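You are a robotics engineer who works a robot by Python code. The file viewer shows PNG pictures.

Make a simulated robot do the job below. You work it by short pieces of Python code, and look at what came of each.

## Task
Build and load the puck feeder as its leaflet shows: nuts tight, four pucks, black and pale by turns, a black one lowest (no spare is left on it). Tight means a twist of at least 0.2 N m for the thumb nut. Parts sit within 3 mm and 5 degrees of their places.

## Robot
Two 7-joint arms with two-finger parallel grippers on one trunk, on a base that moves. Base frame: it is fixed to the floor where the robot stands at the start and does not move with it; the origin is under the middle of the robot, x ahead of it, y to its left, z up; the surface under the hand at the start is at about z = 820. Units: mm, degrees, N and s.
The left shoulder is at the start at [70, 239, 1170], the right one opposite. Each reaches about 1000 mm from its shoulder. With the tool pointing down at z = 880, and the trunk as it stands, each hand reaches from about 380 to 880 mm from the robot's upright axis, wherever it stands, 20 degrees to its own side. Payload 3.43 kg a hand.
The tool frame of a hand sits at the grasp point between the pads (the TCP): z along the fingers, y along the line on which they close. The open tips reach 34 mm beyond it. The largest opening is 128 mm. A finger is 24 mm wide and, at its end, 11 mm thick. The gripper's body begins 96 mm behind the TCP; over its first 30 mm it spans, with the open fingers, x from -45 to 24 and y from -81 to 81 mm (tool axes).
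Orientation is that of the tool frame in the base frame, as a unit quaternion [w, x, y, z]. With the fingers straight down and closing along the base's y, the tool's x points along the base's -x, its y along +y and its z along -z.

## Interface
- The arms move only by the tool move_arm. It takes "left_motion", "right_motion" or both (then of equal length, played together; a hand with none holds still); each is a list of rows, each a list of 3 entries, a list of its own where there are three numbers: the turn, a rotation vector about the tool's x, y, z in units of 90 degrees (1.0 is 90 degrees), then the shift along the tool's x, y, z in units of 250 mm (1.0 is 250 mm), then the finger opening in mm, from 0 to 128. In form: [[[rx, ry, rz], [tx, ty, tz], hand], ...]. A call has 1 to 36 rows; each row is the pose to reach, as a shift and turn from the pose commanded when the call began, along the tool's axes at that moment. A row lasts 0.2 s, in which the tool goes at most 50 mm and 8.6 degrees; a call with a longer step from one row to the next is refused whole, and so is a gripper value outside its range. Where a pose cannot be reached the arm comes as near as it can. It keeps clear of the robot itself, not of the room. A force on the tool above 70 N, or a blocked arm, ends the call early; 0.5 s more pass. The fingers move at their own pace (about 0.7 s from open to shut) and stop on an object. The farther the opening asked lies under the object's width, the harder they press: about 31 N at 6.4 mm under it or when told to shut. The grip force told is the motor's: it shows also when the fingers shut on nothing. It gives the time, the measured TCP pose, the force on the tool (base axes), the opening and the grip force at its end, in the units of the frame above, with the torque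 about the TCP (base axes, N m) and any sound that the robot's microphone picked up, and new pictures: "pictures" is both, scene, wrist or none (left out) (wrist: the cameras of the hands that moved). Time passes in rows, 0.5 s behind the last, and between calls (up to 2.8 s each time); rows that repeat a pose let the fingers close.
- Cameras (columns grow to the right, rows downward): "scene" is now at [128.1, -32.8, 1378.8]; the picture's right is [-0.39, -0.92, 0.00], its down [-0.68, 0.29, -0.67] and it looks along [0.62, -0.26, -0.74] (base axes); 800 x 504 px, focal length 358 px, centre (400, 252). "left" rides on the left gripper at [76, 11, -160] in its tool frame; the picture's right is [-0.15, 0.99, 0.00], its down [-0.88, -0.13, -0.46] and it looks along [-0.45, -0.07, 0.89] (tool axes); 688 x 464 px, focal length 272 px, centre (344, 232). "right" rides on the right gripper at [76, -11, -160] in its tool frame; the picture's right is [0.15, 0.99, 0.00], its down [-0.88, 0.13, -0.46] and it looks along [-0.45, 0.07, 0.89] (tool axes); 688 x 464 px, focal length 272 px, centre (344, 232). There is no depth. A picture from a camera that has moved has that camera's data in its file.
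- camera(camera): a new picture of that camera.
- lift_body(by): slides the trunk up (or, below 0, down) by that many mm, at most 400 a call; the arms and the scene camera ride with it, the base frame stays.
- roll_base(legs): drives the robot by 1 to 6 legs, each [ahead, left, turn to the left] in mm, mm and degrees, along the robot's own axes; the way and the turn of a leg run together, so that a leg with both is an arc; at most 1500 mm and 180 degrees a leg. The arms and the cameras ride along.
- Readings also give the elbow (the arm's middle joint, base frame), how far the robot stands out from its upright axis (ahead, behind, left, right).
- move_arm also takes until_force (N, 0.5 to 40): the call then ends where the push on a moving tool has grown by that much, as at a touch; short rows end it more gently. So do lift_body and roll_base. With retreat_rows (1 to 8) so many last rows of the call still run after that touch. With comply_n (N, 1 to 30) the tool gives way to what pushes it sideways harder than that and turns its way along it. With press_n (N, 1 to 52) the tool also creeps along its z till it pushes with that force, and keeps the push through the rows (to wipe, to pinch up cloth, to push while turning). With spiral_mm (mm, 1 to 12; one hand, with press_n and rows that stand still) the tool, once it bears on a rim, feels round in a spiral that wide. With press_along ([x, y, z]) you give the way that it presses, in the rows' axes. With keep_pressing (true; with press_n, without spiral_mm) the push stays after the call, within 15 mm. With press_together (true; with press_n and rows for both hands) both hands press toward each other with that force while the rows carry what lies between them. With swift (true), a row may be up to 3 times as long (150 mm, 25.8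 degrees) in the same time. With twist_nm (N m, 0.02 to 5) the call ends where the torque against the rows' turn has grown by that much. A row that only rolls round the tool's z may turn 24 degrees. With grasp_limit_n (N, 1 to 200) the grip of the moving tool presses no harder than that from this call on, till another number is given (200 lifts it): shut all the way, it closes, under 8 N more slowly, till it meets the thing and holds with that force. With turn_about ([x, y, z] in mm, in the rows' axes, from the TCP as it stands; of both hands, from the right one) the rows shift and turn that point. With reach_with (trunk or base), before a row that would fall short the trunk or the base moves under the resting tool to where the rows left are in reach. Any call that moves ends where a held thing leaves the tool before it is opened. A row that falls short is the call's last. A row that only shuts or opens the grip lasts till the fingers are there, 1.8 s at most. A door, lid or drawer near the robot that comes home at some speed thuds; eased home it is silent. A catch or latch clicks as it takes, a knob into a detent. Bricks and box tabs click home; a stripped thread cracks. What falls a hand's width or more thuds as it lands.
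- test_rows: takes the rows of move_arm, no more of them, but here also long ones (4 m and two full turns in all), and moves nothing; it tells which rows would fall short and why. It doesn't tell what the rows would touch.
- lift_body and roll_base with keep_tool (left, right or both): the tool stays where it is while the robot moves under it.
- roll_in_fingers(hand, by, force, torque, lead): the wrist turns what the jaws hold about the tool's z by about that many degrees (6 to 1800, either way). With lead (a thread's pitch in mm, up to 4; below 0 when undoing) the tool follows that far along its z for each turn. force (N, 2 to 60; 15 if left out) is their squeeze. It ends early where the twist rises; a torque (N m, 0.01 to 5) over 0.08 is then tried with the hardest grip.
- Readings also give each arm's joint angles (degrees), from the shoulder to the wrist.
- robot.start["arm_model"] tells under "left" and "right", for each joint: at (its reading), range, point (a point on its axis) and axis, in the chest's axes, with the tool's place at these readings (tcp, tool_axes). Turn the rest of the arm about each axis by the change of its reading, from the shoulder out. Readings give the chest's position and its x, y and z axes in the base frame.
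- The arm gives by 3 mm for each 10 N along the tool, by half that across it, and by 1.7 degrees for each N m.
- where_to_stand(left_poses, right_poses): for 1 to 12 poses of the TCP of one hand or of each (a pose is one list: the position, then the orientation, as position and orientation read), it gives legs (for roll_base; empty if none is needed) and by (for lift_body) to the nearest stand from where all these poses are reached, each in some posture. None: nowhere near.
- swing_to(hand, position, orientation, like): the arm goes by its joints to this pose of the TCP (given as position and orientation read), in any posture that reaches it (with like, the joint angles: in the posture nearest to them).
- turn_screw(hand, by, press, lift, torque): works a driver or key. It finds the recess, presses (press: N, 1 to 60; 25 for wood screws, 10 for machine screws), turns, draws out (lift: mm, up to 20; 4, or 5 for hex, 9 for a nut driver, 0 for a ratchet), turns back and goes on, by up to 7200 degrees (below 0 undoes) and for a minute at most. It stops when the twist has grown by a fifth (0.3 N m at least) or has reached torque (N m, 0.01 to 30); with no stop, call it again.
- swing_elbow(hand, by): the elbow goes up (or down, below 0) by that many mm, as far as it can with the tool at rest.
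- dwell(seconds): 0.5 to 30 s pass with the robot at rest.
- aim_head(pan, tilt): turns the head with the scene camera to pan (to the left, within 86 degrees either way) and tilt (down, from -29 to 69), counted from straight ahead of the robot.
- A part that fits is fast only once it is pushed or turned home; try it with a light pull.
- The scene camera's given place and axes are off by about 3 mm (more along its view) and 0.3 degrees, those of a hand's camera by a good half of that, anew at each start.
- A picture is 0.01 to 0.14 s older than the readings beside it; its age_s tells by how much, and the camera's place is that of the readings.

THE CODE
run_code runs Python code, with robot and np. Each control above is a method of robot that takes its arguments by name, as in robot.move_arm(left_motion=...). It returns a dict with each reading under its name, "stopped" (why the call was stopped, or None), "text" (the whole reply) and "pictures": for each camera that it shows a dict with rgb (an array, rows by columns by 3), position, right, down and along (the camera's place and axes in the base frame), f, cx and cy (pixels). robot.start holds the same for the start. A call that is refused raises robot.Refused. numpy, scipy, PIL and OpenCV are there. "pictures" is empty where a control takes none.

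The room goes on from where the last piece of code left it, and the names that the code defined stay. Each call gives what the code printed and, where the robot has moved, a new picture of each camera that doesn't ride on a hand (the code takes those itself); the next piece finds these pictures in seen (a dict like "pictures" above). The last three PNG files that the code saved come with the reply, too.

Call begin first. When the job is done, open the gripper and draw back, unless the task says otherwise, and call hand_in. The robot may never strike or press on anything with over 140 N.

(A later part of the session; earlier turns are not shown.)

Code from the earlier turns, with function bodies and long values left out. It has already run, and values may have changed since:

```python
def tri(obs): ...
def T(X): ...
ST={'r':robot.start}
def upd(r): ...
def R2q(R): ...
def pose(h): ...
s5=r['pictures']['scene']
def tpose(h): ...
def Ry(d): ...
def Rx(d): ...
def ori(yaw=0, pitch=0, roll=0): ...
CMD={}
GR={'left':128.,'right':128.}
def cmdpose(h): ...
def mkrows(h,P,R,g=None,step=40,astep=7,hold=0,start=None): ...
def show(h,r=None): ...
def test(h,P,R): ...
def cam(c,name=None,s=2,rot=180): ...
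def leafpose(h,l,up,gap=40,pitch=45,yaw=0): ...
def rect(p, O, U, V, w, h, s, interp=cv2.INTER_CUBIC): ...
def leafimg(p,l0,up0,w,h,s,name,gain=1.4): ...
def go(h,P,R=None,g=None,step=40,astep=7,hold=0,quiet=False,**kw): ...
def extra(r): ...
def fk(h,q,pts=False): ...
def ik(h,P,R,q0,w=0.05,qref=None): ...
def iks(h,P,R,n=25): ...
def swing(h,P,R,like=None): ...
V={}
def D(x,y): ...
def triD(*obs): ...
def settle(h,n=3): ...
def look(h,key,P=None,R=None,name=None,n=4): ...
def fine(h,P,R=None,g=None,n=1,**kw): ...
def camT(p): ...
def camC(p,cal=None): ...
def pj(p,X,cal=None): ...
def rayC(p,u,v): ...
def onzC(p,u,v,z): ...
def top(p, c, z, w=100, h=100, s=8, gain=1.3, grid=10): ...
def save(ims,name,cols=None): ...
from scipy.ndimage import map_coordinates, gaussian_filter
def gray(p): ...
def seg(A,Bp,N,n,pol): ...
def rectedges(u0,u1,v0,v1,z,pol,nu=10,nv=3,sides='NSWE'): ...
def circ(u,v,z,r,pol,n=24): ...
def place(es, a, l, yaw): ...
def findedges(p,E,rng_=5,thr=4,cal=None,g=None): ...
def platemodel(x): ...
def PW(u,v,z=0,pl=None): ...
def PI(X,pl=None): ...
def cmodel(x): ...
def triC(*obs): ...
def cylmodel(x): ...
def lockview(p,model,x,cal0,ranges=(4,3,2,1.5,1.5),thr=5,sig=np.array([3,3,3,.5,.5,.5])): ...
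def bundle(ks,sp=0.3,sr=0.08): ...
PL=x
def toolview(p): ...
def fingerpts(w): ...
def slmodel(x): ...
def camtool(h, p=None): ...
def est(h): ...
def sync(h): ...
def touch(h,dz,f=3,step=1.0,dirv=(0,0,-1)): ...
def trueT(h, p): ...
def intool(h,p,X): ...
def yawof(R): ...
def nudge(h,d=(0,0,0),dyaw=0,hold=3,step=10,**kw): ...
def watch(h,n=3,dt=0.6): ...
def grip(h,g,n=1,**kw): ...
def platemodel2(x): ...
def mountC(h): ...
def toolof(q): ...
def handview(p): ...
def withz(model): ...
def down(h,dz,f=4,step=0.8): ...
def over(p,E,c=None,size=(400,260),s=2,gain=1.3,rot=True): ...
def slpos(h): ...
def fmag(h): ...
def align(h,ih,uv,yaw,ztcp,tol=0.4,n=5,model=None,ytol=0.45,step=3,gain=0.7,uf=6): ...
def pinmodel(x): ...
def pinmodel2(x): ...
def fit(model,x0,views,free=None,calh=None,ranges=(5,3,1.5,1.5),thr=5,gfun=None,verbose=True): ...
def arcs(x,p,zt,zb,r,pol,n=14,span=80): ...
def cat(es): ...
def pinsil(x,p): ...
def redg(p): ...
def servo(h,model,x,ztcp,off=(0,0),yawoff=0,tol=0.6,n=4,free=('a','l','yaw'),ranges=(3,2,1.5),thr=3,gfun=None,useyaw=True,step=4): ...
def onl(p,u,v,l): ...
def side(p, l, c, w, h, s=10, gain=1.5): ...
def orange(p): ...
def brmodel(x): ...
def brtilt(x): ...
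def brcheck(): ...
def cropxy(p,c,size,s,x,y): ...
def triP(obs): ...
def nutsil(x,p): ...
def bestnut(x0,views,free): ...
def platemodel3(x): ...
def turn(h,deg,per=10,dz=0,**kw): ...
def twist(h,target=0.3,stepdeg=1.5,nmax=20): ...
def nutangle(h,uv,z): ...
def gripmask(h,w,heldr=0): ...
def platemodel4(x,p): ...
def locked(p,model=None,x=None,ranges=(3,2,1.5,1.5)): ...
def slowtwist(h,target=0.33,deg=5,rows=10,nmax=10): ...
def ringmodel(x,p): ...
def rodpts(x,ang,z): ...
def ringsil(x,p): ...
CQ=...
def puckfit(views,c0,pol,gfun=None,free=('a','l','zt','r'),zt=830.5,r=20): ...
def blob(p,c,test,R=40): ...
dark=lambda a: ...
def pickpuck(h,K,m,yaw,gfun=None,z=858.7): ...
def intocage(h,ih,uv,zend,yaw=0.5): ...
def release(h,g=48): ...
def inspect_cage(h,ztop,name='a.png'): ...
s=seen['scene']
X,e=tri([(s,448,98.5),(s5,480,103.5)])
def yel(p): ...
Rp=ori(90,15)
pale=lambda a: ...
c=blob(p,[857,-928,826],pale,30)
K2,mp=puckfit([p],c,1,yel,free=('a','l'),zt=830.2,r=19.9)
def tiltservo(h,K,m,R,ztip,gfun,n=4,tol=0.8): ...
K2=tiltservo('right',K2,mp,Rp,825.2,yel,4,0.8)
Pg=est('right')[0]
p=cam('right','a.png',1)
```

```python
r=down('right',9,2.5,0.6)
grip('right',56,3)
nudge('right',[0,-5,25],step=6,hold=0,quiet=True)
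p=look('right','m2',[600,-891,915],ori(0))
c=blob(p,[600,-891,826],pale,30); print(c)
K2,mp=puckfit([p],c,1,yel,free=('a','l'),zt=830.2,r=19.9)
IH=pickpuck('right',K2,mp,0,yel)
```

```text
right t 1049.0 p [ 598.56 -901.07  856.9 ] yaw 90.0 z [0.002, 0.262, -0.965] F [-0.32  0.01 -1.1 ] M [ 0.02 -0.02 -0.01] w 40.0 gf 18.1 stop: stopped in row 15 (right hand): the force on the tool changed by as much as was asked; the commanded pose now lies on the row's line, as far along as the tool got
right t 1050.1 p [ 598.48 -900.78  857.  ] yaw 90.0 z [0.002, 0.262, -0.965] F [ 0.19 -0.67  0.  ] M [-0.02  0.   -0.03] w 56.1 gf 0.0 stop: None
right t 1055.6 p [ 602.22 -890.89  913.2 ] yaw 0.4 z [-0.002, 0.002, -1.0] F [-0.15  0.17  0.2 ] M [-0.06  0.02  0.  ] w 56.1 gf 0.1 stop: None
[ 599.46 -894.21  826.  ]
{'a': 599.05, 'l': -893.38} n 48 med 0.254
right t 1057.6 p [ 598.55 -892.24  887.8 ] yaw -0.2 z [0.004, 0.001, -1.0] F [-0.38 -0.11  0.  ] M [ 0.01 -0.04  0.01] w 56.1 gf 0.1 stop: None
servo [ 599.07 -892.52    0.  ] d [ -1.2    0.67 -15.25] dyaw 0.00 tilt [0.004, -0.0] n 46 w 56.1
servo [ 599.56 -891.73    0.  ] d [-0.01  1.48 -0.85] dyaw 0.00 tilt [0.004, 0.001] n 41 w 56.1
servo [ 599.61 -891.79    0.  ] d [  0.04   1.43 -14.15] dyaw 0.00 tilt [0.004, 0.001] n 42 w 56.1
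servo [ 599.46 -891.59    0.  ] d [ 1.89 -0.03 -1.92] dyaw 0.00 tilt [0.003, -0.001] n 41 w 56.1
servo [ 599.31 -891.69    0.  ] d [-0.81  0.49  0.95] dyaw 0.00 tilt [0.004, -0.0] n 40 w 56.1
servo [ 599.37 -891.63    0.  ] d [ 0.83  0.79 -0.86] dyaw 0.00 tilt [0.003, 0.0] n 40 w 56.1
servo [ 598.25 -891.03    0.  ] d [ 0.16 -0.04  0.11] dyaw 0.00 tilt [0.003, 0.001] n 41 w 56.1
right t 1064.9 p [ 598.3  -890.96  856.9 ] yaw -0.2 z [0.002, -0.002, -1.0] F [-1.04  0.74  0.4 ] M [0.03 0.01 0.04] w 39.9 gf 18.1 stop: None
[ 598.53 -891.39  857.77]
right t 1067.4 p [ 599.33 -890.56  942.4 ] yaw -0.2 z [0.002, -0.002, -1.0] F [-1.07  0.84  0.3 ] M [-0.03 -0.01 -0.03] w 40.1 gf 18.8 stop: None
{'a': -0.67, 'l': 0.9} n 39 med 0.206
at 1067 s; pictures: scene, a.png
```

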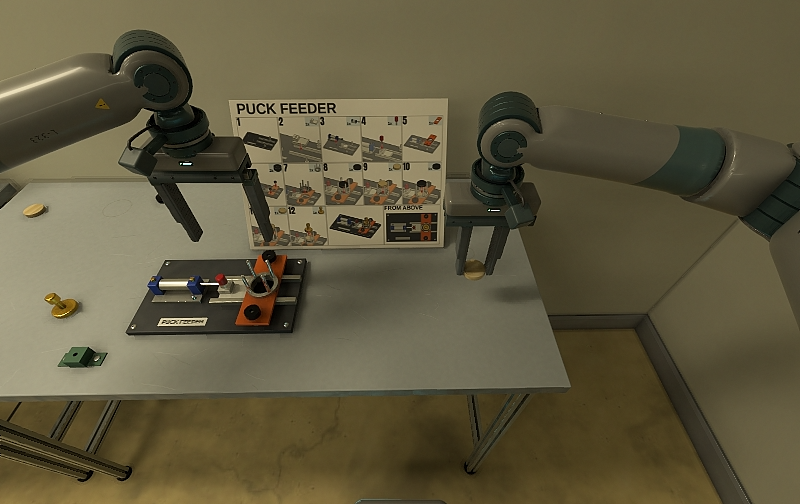

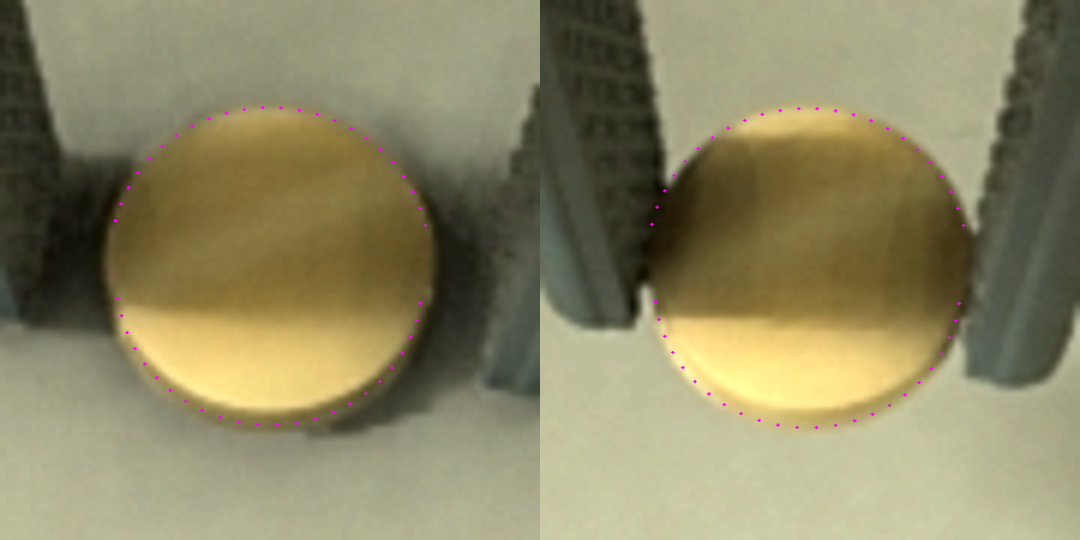

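```python
IH.update(l=0.5,a=-0.6)
go('right',[580,-1000,1000],ori(0),step=25,quiet=True)
r=upd(robot.roll_base(legs=[[15,495,0]])); CMD.clear(); extra(r)
print(T([*r['robot x, y, heading'][:2],0]),r['robot x, y, heading'][2]); show('left');show('right')
settle('right',2); sync('right')
CC=(95.3,-0.3)
intocage('right',IH,CC,891.5)
save([over(V['tq'],ringmodel(CQ,V['tq']),size=(140,150),s=5,gain=1.3)],'a.png')
```

```text
[  86.08 -267.47    0.  ] -16.6
left t 1072.4 p [648.36  12.61 998.  ] yaw -0.2 z [-0.005, 0.005, -1.0] F [0.7  0.09 0.1 ] M [ 0.03 -0.   -0.04] w 110.2 gf 0.1 stop: None
right t 1072.4 p [ 600.16 -507.15 1001.5 ] yaw -0.1 z [0.002, 0.0, -1.0] F [-0.91  0.26  0.6 ] M [0.   0.   0.05] w 40.1 gf 18.3 stop: None
right t 1073.9 p [ 607.02 -499.08  967.9 ] yaw 0.5 z [0.0, -0.002, -1.0] F [-0.18 -0.47  0.3 ] M [-0.01  0.02 -0.03] w 40.1 gf 18.4 stop: None
align part uv [94.21 -2.89] z 968.13 dyaw 0.05 tilt [0.001, -0.001] n 118/134 shift 2.0 F 0.6 w 40.1
align part uv [96.43  1.9 ] z 949.35 dyaw 0.09 tilt [-0.0, -0.001] n 119/137 shift 0.9 F 0.6 w 40.1
align part uv [94.95 -1.46] z 949.73 dyaw 0.07 tilt [0.001, -0.003] n 117/139 shift 0.3 F 0.3 w 40.1
align part uv [96.   -0.33] z 949.58 dyaw 0.10 tilt [-0.001, -0.002] n 117/139 shift 0.6 F 0.6 w 40.1
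align part uv [94.86 -0.38] z 949.60 dyaw 0.07 tilt [-0.0, -0.002] n 119/140 shift 1.1 F 0.8 w 40.1
align part uv [94.88 -0.38] z 949.61 dyaw 0.07 tilt [-0.0, -0.002] n 119/140 shift 1.1 F 0.8 w 40.1
align part uv [94.66  0.02] z 937.13 dyaw 0.10 tilt [-0.001, -0.002] n 118/141 shift 0.8 F 1.1 w 40.1
align part uv [95.66  0.1 ] z 936.01 dyaw 0.08 tilt [-0.001, -0.001] n 118/141 shift 1.1 F 0.7 w 40.1
align part uv [95.64  0.1 ] z 936.03 dyaw 0.08 tilt [-0.001, -0.001] n 118/141 shift 1.1 F 0.7 w 40.1
align part uv [95.34 -0.64] z 915.39 dyaw 0.09 tilt [-0.001, -0.002] n 118/141 shift 0.6 F 0.7 w 40.1
align part uv [95.3  -0.65] z 915.32 dyaw 0.09 tilt [-0.001, -0.002] n 120/141 shift 0.6 F 0.7 w 40.1
align part uv [95.78 -0.4 ] z 900.30 dyaw 0.08 tilt [-0.0, -0.001] n 117/142 shift 1.4 F 0.2 w 40.1
at 1086 s; pictures: scene, a.png
```

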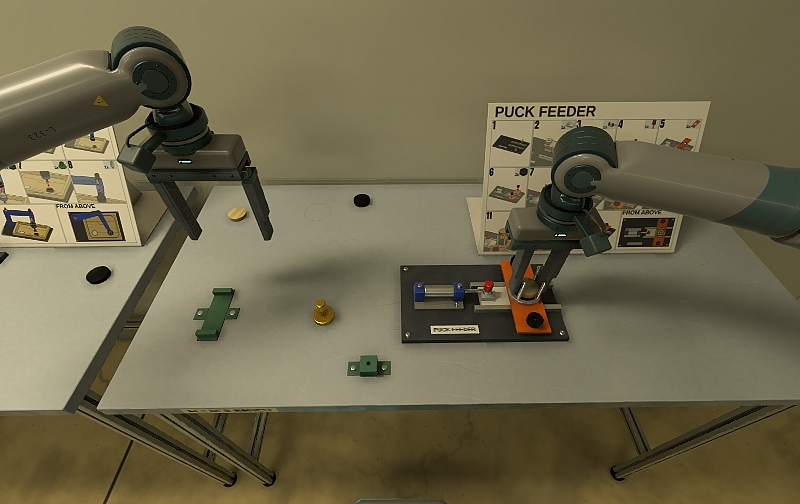

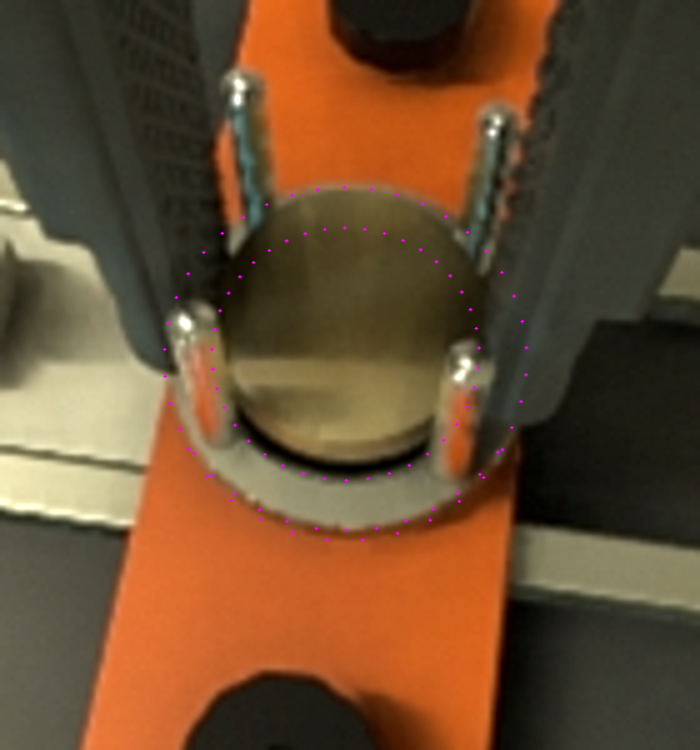

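```python
r=down('right',8,2.5,0.6)
P,R=align('right',IH,CC,None,None,n=1)
if P[2]<894.5:
    if r['stopped']: nudge('right',[0,0,0.5],hold=1,quiet=True)
    release('right')
    qa,qb=inspect_cage('right',851.7)
    def topc(x): return place(circ(x['u'],x['v'],x['z'],19.7,1,24),PL['a'],PL['l'],PL['yaw'])
    fit(topc,dict(u=95.3,v=-0.3,z=851.7),[qa,qb],ranges=(2,1.5),gfun=yel)
```

```text
right t 1089.1 p [ 608.75 -499.31  893.1 ] yaw 0.4 z [0.0, -0.002, -1.0] F [-0.4  -1.15 -0.7 ] M [0.02 0.02 0.01] w 40.1 gf 18.3 stop: stopped in row 13 (right hand): the force on the tool changed by as much as was asked; the commanded pose now lies on the row's line, as far along as the tool got
align part uv [94.87 -0.22] z 893.63 dyaw 0.00 tilt [-0.001, -0.002] n 122/137 shift 0.8 F 1.4 w 40.1
right t 1090.8 p [ 608.51 -499.18  895.2 ] yaw 0.5 z [-0.002, -0.002, -1.0] F [ 0.01 -0.41 -0.1 ] M [-0.02  0.    0.  ] w 47.7 gf 0.0 stop: None
right t 1095.1 p [ 607.93 -500.07  961.8 ] yaw 0.5 z [-0.002, -0.002, -1.0] F [ 0.36 -0.52  0.5 ] M [-0.03  0.03 -0.01] w 47.7 gf 0.1 stop: None
right t 1096.3 p [ 668.26 -499.52  965.6 ] yaw -0.2 z [0.002, -0.002, -1.0] F [-0.67  0.54 -0.1 ] M [0.   0.02 0.  ] w 110.5 gf 0.0 stop: None
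   >> right hand out of reach, approached as far as the arm can: row 5 (row 5: joint 4 at its end (1 is at the shoulder); short by 3.0 mm and 1.0 degrees)
right t 1097.8 p [ 601.55 -500.31  964.9 ] yaw 0.0 z [0.556, 0.005, -0.831] F [-0.18 -0.47  0.3 ] M [ 0.01 -0.01  0.01] w 110.5 gf 0.0 stop: None
{'u': 95.91, 'v': -0.46, 'z': 852.11} n 33 med 0.274
at 1098 s; pictures: scene, a.png
```

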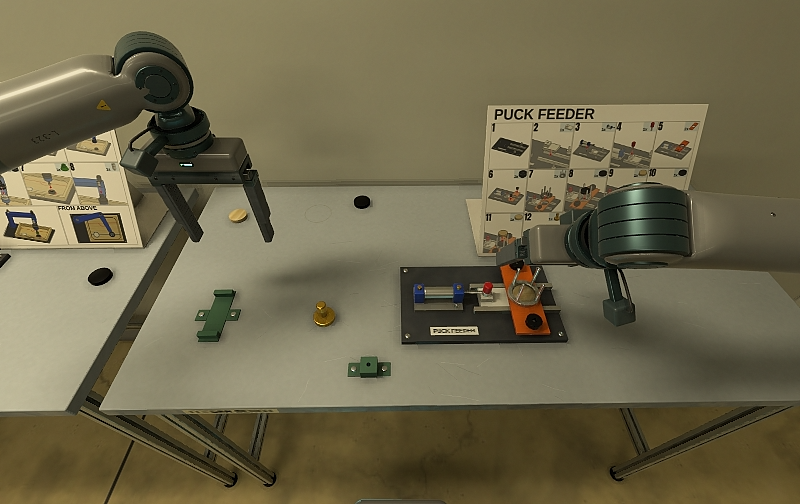

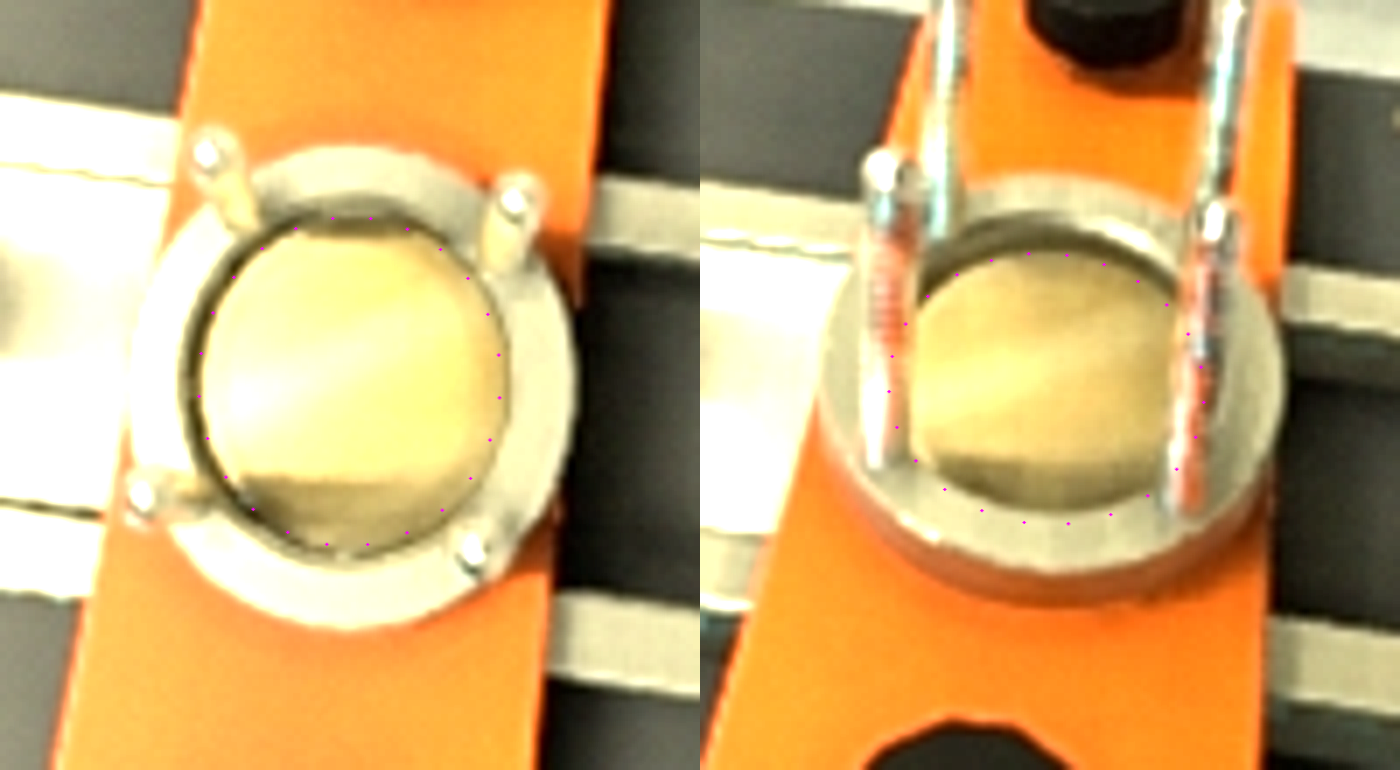

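```python
sync('right')
go('right',[600,-560,985],ori(0,10),quiet=True)
go('right',[560,-760,1020],ori(0),quiet=True)
sync('left')
go('left',[800,-150,960],ori(0),quiet=True)
p=look('left','k3',[870,-172,930],ori(0),'b.png')
c=blob(p,[905,-175,825],dark,30); print(c)
K3,mb=puckfit([p],c,-1,free=('a','l','r'),zt=830.2,r=19.8)
save(over(p,mb(K3,p),size=(90,90),s=5,gain=1.5),'a.png')
print(ST['r']['left_joint angles']); test('left',[K3['a'],K3['l'],858],ori(0))
```

```text
left t 1104.3 p [ 869.04 -172.29  931.1 ] yaw -0.2 z [0.0, 0.0, -1.0] F [-0.23  0.45  0.5 ] M [ 0.01 -0.01 -0.01] w 110.2 gf 0.1 stop: None
[ 904.21 -174.41  825.  ]
{'a': 904.6, 'l': -174.26, 'r': 19.83} n 48 med 0.057
[84.6, 12.1, -82.2, 52.8, -98.3, 91.8, -139.4]
every row is in reach
at 1104 s; pictures: scene, b.png, a.png
```

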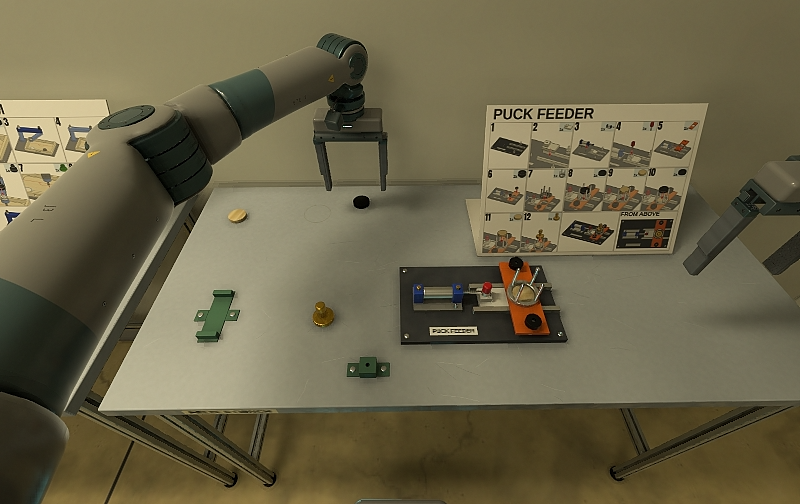

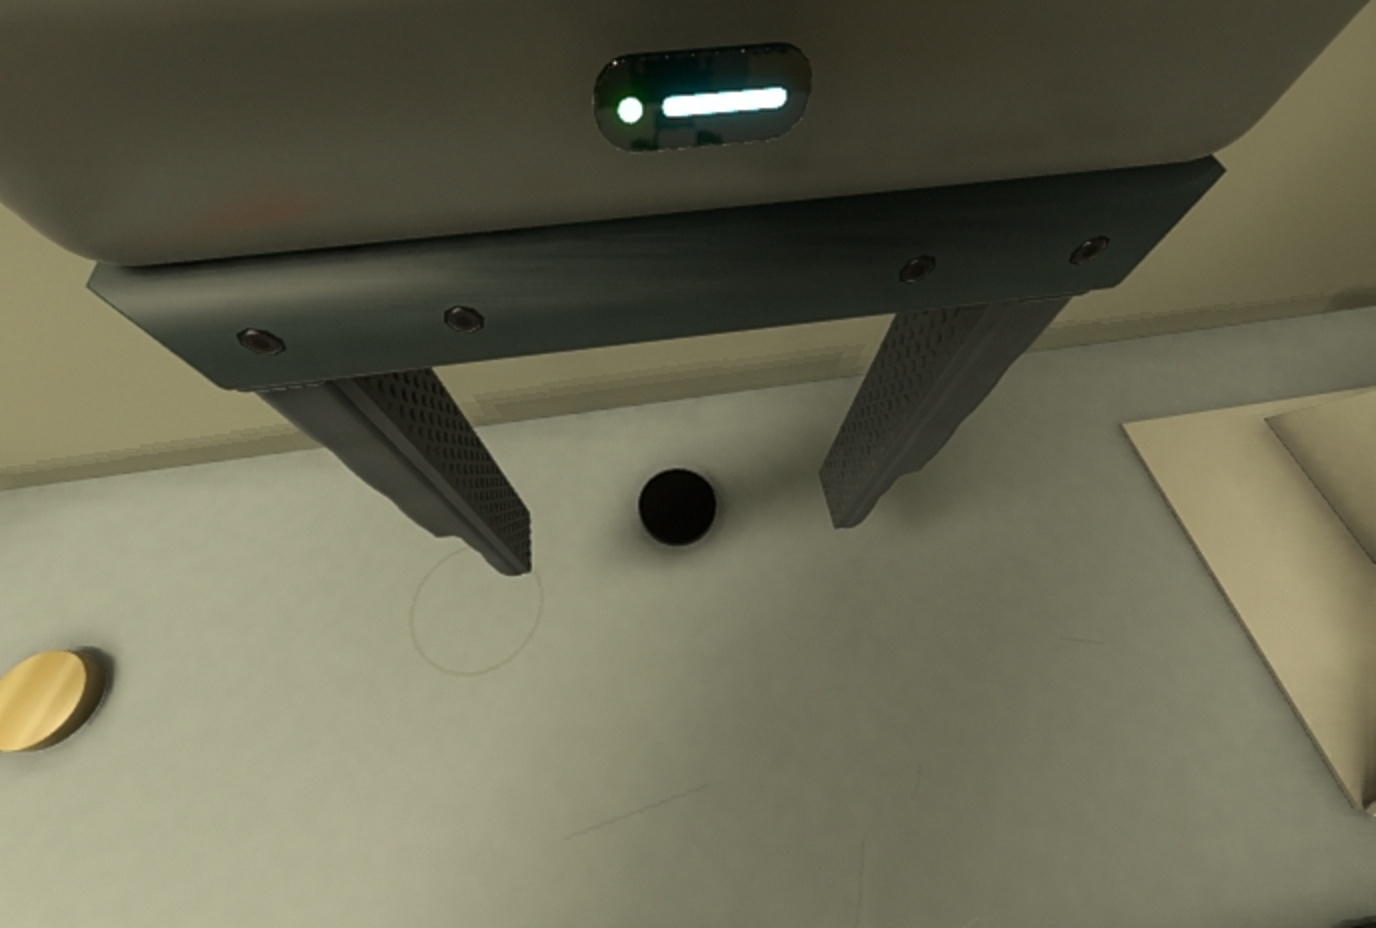

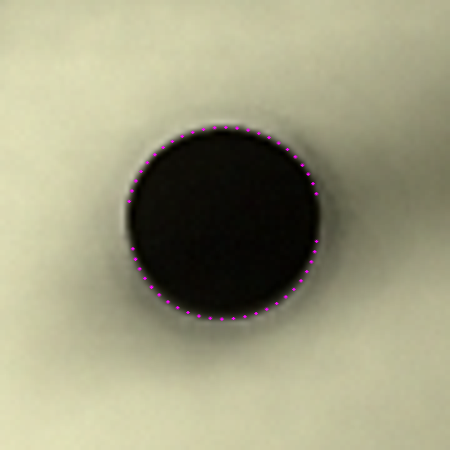

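```python
go('left',[K3['a'],K3['l'],928],ori(0),g=56,step=8,hold=1,until_force=8)
IH=pickpuck('left',K3,mb,0,z=859.3)
go('left',[720,-200,975],ori(0),step=30,quiet=True)
go('left',[620,-330,975],ori(0),step=30,quiet=True)
intocage('left',IH,CC,891.5)
save([over(V['tq'],ringmodel(CQ,V['tq']),size=(140,150),s=5,gain=1.3)],'b.png')
```

```text
left t 1106.9 p [ 900.65 -172.7   928.6 ] yaw -0.1 z [0.0, 0.0, -1.0] F [ 0.03 -0.1  -0.4 ] M [ 0.03 -0.03 -0.02] w 56.3 gf 0.0 stop: None
left t 1109.1 p [ 903.53 -174.06  886.5 ] yaw -0.1 z [-0.002, -0.0, -1.0] F [0.47 0.55 0.2 ] M [-0.01 -0.01 -0.03] w 56.3 gf 0.0 stop: None
servo [ 904.25 -174.67    0.  ] d [ -0.69  -0.31 -14.57] dyaw 0.00 tilt [0.002, 0.003] n 48 w 56.3
servo [ 905.05 -175.68    0.  ] d [-1.22 -0.7  -0.24] dyaw 0.00 tilt [0.002, 0.003] n 48 w 56.3
servo [ 905.06 -175.66    0.  ] d [ -1.21  -0.68 -12.94] dyaw 0.00 tilt [0.002, 0.003] n 48 w 56.3
servo [ 904.43 -175.76    0.  ] d [ 0.51  0.54 -1.16] dyaw 0.00 tilt [0.001, 0.002] n 48 w 56.3
servo [ 904.66 -174.84    0.  ] d [ 1.19  0.23 -0.09] dyaw 0.00 tilt [0.001, 0.001] n 48 w 56.3
servo [ 904.91 -175.01    0.  ] d [-0.97  0.07 -0.04] dyaw 0.00 tilt [0.001, 0.001] n 48 w 56.3
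servo [ 904.83 -174.91    0.  ] d [-0.71  0.34  0.36] dyaw 0.00 tilt [0.002, 0.001] n 48 w 56.3
left t 1116.4 p [ 903.59 -176.12  858.9 ] yaw -0.2 z [-0.005, 0.005, -1.0] F [-0.22  0.04  0.9 ] M [ 0.03 -0.02 -0.01] w 40.1 gf 17.3 stop: None
[ 904.84 -175.29  859.16]
left t 1119.0 p [ 903.49 -175.01  942.1 ] yaw -0.2 z [-0.005, 0.005, -1.0] F [-1.11  0.62 -1.2 ] M [-0.02  0.   -0.01] w 40.1 gf 17.7 stop: None
{'a': -0.22, 'l': 0.47} n 48 med 0.283
left t 1125.3 p [ 611.21 -498.83  969.6 ] yaw 0.3 z [0.001, -0.006, -1.0] F [ 0.22 -0.04 -0.1 ] M [ 0.01 -0.03  0.07] w 40.1 gf 17.9 stop: None
align part uv [94.15  2.57] z 969.93 dyaw 0.17 tilt [0.003, -0.003] n 129/138 shift 0.9 F 0.2 w 40.1
align part uv [96.71 -1.37] z 950.27 dyaw 0.19 tilt [0.001, -0.002] n 125/145 shift 1.2 F 0.5 w 40.1
align part uv [95.57 -1.25] z 949.99 dyaw 0.18 tilt [0.003, -0.002] n 123/145 shift 1.8 F 1.0 w 40.1
align part uv [95.87 -0.05] z 948.70 dyaw 0.19 tilt [0.002, -0.002] n 126/145 shift 1.1 F 1.1 w 40.1
align part uv [94.73  0.05] z 948.53 dyaw 0.18 tilt [0.001, -0.002] n 126/145 shift 1.3 F 0.9 w 40.1
align part uv [94.73  0.05] z 948.53 dyaw 0.18 tilt [0.001, -0.002] n 127/145 shift 1.3 F 0.9 w 40.1
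align part uv [95.3  -0.63] z 937.49 dyaw 0.17 tilt [0.002, -0.003] n 123/144 shift 1.9 F 1.2 w 40.1
align part uv [95.53 -1.74] z 936.13 dyaw 0.18 tilt [0.002, -0.002] n 124/145 shift 0.7 F 0.6 w 40.1
align part uv [95.54 -1.74] z 936.12 dyaw 0.18 tilt [0.002, -0.002] n 124/145 shift 0.7 F 0.6 w 40.1
align part uv [96.15 -0.78] z 915.86 dyaw 0.18 tilt [0.001, -0.003] n 126/144 shift 0.4 F 0.4 w 40.1
align part uv [94.96  0.31] z 914.50 dyaw 0.18 tilt [0.002, -0.002] n 122/144 shift 1.8 F 0.2 w 40.1
align part uv [94.97  0.32] z 914.50 dyaw 0.18 tilt [0.002, -0.002] n 122/144 shift 1.8 F 0.2 w 40.1
align part uv [95.49 -0.59] z 899.13 dyaw 0.18 tilt [0.001, -0.002] n 123/145 shift 0.9 F 0.7 w 40.1
at 1139 s; pictures: scene, a.png, b.png
```

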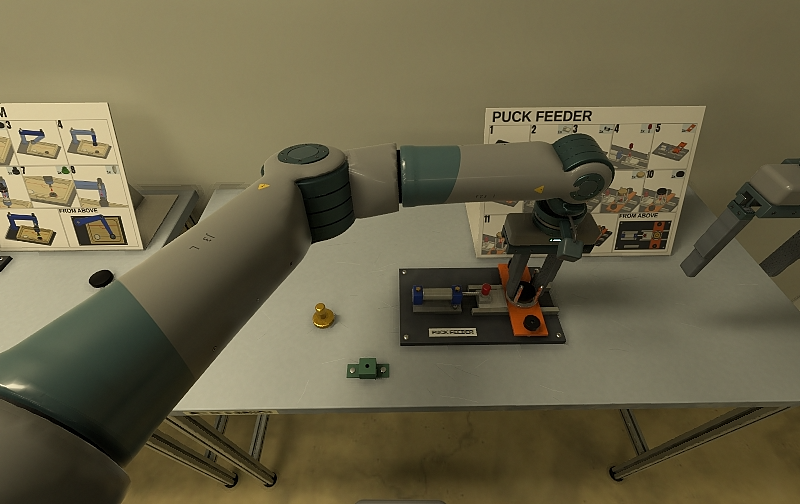

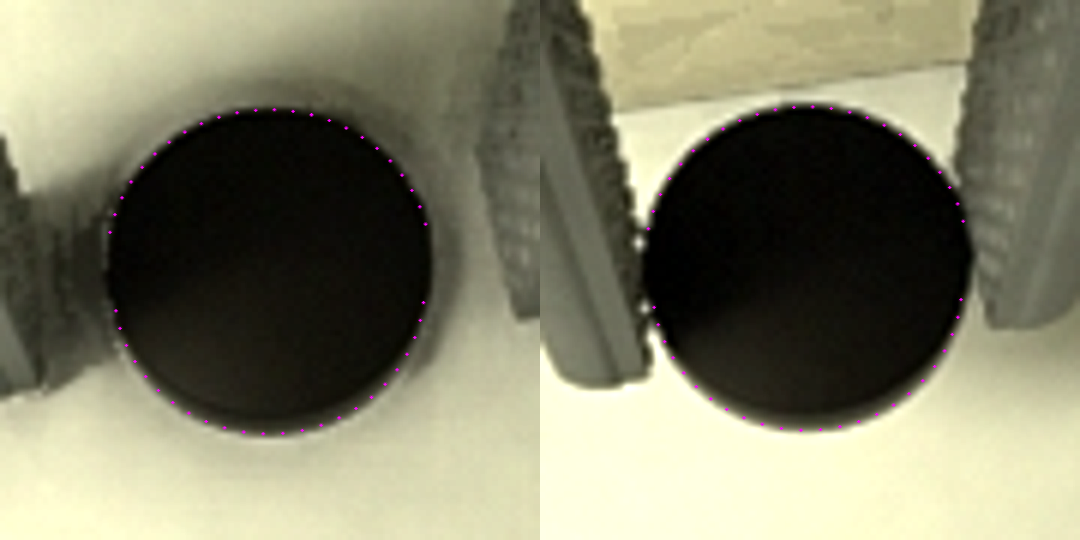

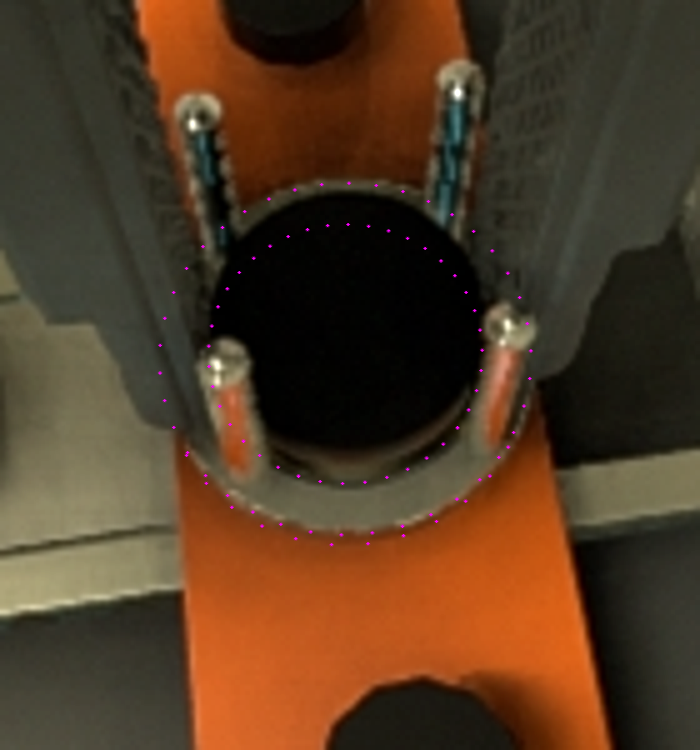

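```python
r=down('left',10,2.5,0.6)
P,R=align('left',IH,CC,None,None,n=1)
if P[2]<893.5:
    release('left')
    GR['left']=110
    qa=locked(look('left','t',PW(95,50,965),ori(0)))
    qb=locked(look('left','t',PW(95,0,965),ori(0,22)))
    pts=place(circ(95.3,-0.3,862,20,1,24),PL['a'],PL['l'],PL['yaw'])[0]
    save([over(q,pts,size=(100,110),s=6,gain=1.8) for q in (qa,qb)],'a.png')
```

```text
left t 1142.8 p [ 609.69 -499.67  892.3 ] yaw 0.3 z [-0.001, -0.004, -1.0] F [-0.19  0.67  0.2 ] M [-0.02 -0.04 -0.01] w 40.1 gf 17.6 stop: stopped in row 19 (left hand): the force on the tool changed by as much as was asked; the commanded pose now lies on the row's line, as far along as the tool got
align part uv [95.52 -0.41] z 891.30 dyaw 0.00 tilt [0.002, -0.002] n 122/139 shift 0.6 F 0.7 w 40.1
left t 1143.8 p [ 609.69 -499.67  892.4 ] yaw 0.4 z [-0.002, -0.002, -1.0] F [-0.46 -0.96 -0.3 ] M [ 0.    0.   -0.01] w 48.0 gf 0.1 stop: None
left t 1148.1 p [ 609.63 -498.75  961.3 ] yaw 0.4 z [-0.002, -0.002, -1.0] F [-0.73  0.   -0.8 ] M [ 0.   -0.01  0.  ] w 48.0 gf 0.0 stop: None
left t 1149.3 p [ 657.35 -500.63  967.2 ] yaw -0.2 z [-0.006, -0.003, -1.0] F [-0.43 -0.33 -0.1 ] M [-0.03  0.01  0.03] w 110.4 gf 0.1 stop: None
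left t 1151.0 p [ 607.75 -500.53  965.7 ] yaw -0.1 z [0.373, -0.0, -0.928] F [0.   0.73 0.5 ] M [-0.01 -0.01  0.  ] w 110.4 gf 0.1 stop: None
at 1151 s; pictures: scene, a.png
```

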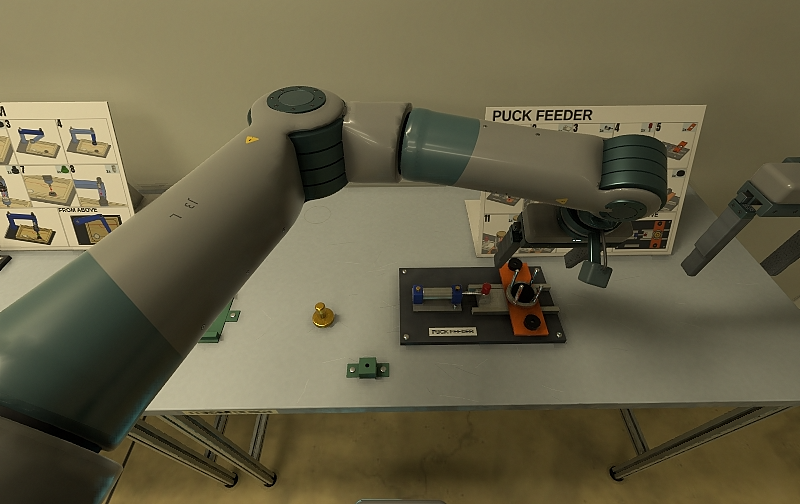

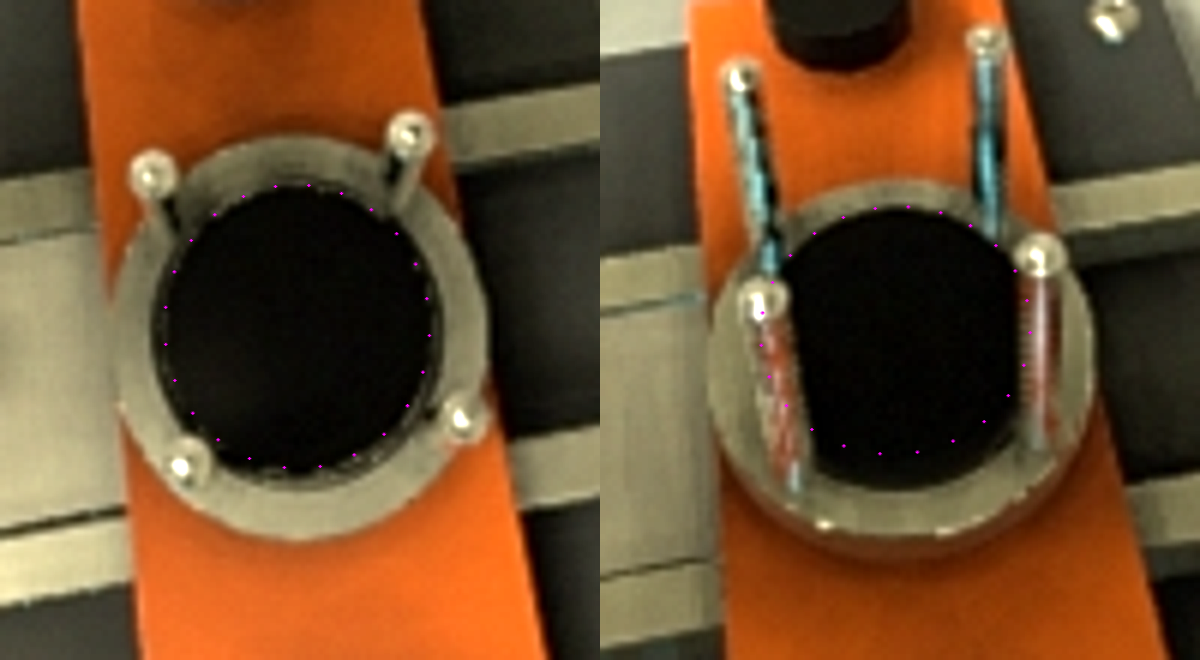

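```python
show('left'); show('right')
print(test('left',[866,118,930],ori(0)))
print(test('left',[866,118,859],ori(0)))
```

```text
left t 1151.0 p [ 607.75 -500.53  965.7 ] yaw -0.1 z [0.373, -0.0, -0.928] F [0.   0.73 0.5 ] M [-0.01 -0.01  0.  ] w 110.4 gf 0.1 stop: None
right t 1151.0 p [ 559.02 -766.13 1018.9 ] yaw 0.1 z [0.004, -0.001, -1.0] F [0.32 0.71 0.2 ] M [ 0.01  0.01 -0.03] w 110.5 gf 0.0 stop: None
every row is in reach
None
every row is in reach
None
at 1151 s; pictures: scene
```

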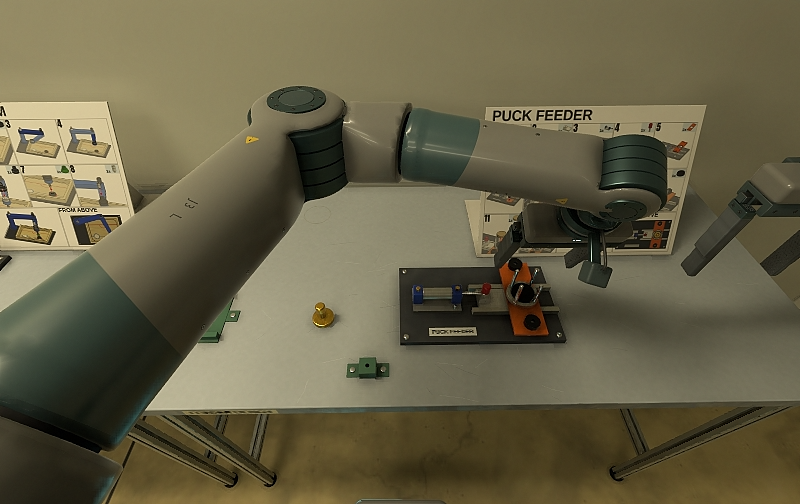

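```python
go('left',[610,-450,990],ori(0),hold=0,quiet=True)
go('left',[600,-250,990],ori(0),hold=0,quiet=True)
p=look('left','w1',[580,-128,950],ori(0),'a.png')
p=look('left','w2',[600,-80,960],ori(0,15),'b.png')
```

```text
left t 1155.9 p [ 578.59 -127.17  950.3 ] yaw -0.2 z [-0.002, -0.0, -1.0] F [0.17 0.15 0.3 ] M [-0.01  0.02 -0.02] w 110.4 gf 0.0 stop: None
left t 1157.4 p [597.94 -78.77 958.6 ] yaw -0.1 z [0.258, -0.0, -0.966] F [-0.99  0.55 -0.6 ] M [-0.01  0.02 -0.02] w 110.4 gf 0.1 stop: None
at 1157 s; pictures: scene, a.png, b.png
```

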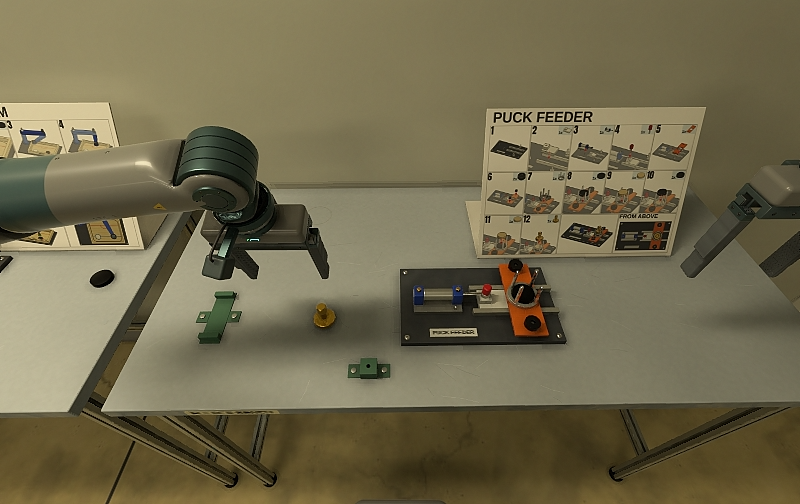

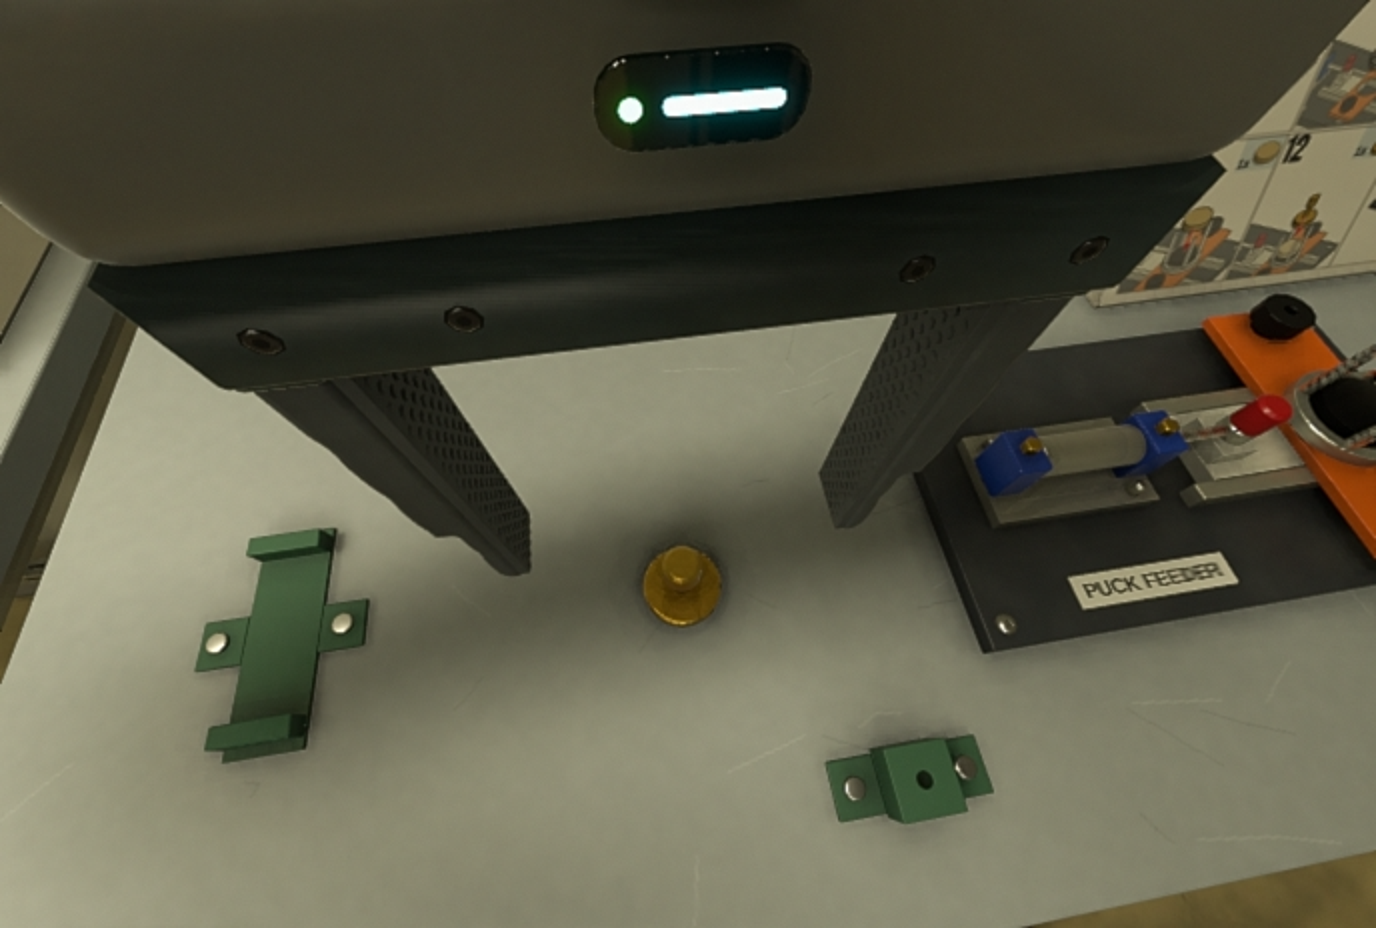

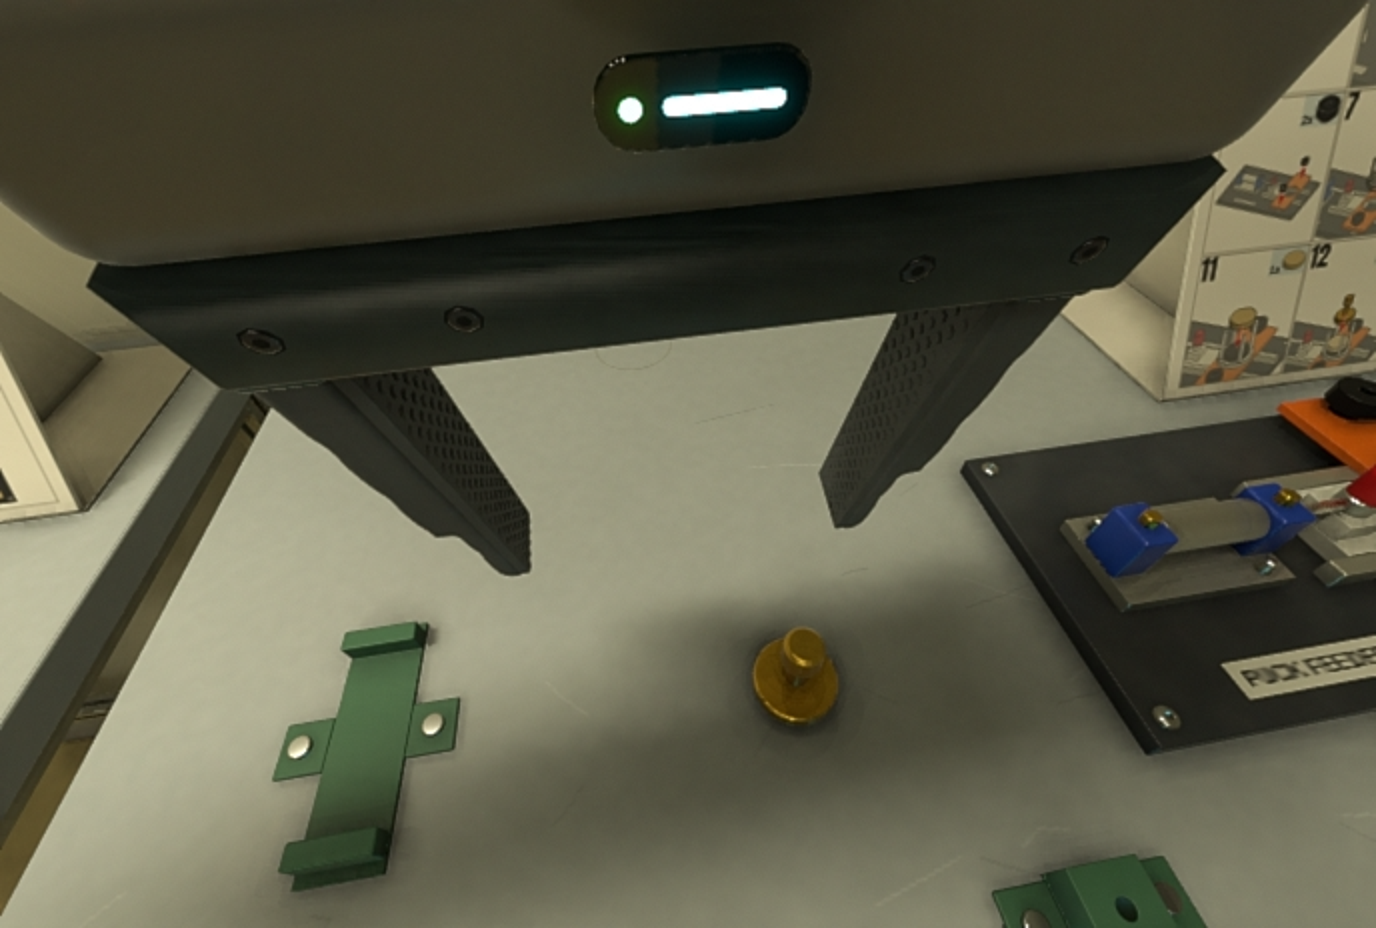

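```python
go('left',[750,20,980],ori(0),hold=0,quiet=True)
p=look('left','k',[860,110,960],ori(0),'a.png')
print(ST['r']['left_elbow'] if 'left_elbow' in ST['r'] else [k for k in ST['r']])
```

```text
left t 1160.7 p [860.19 111.32 958.  ] yaw -0.3 z [0.003, -0.004, -1.0] F [ 0.56 -0.15 -0.3 ] M [-0.01 -0.04  0.  ] w 110.4 gf 0.0 stop: None
[559.2, 46.1, 1182.7]
at 1161 s; pictures: scene, a.png
```

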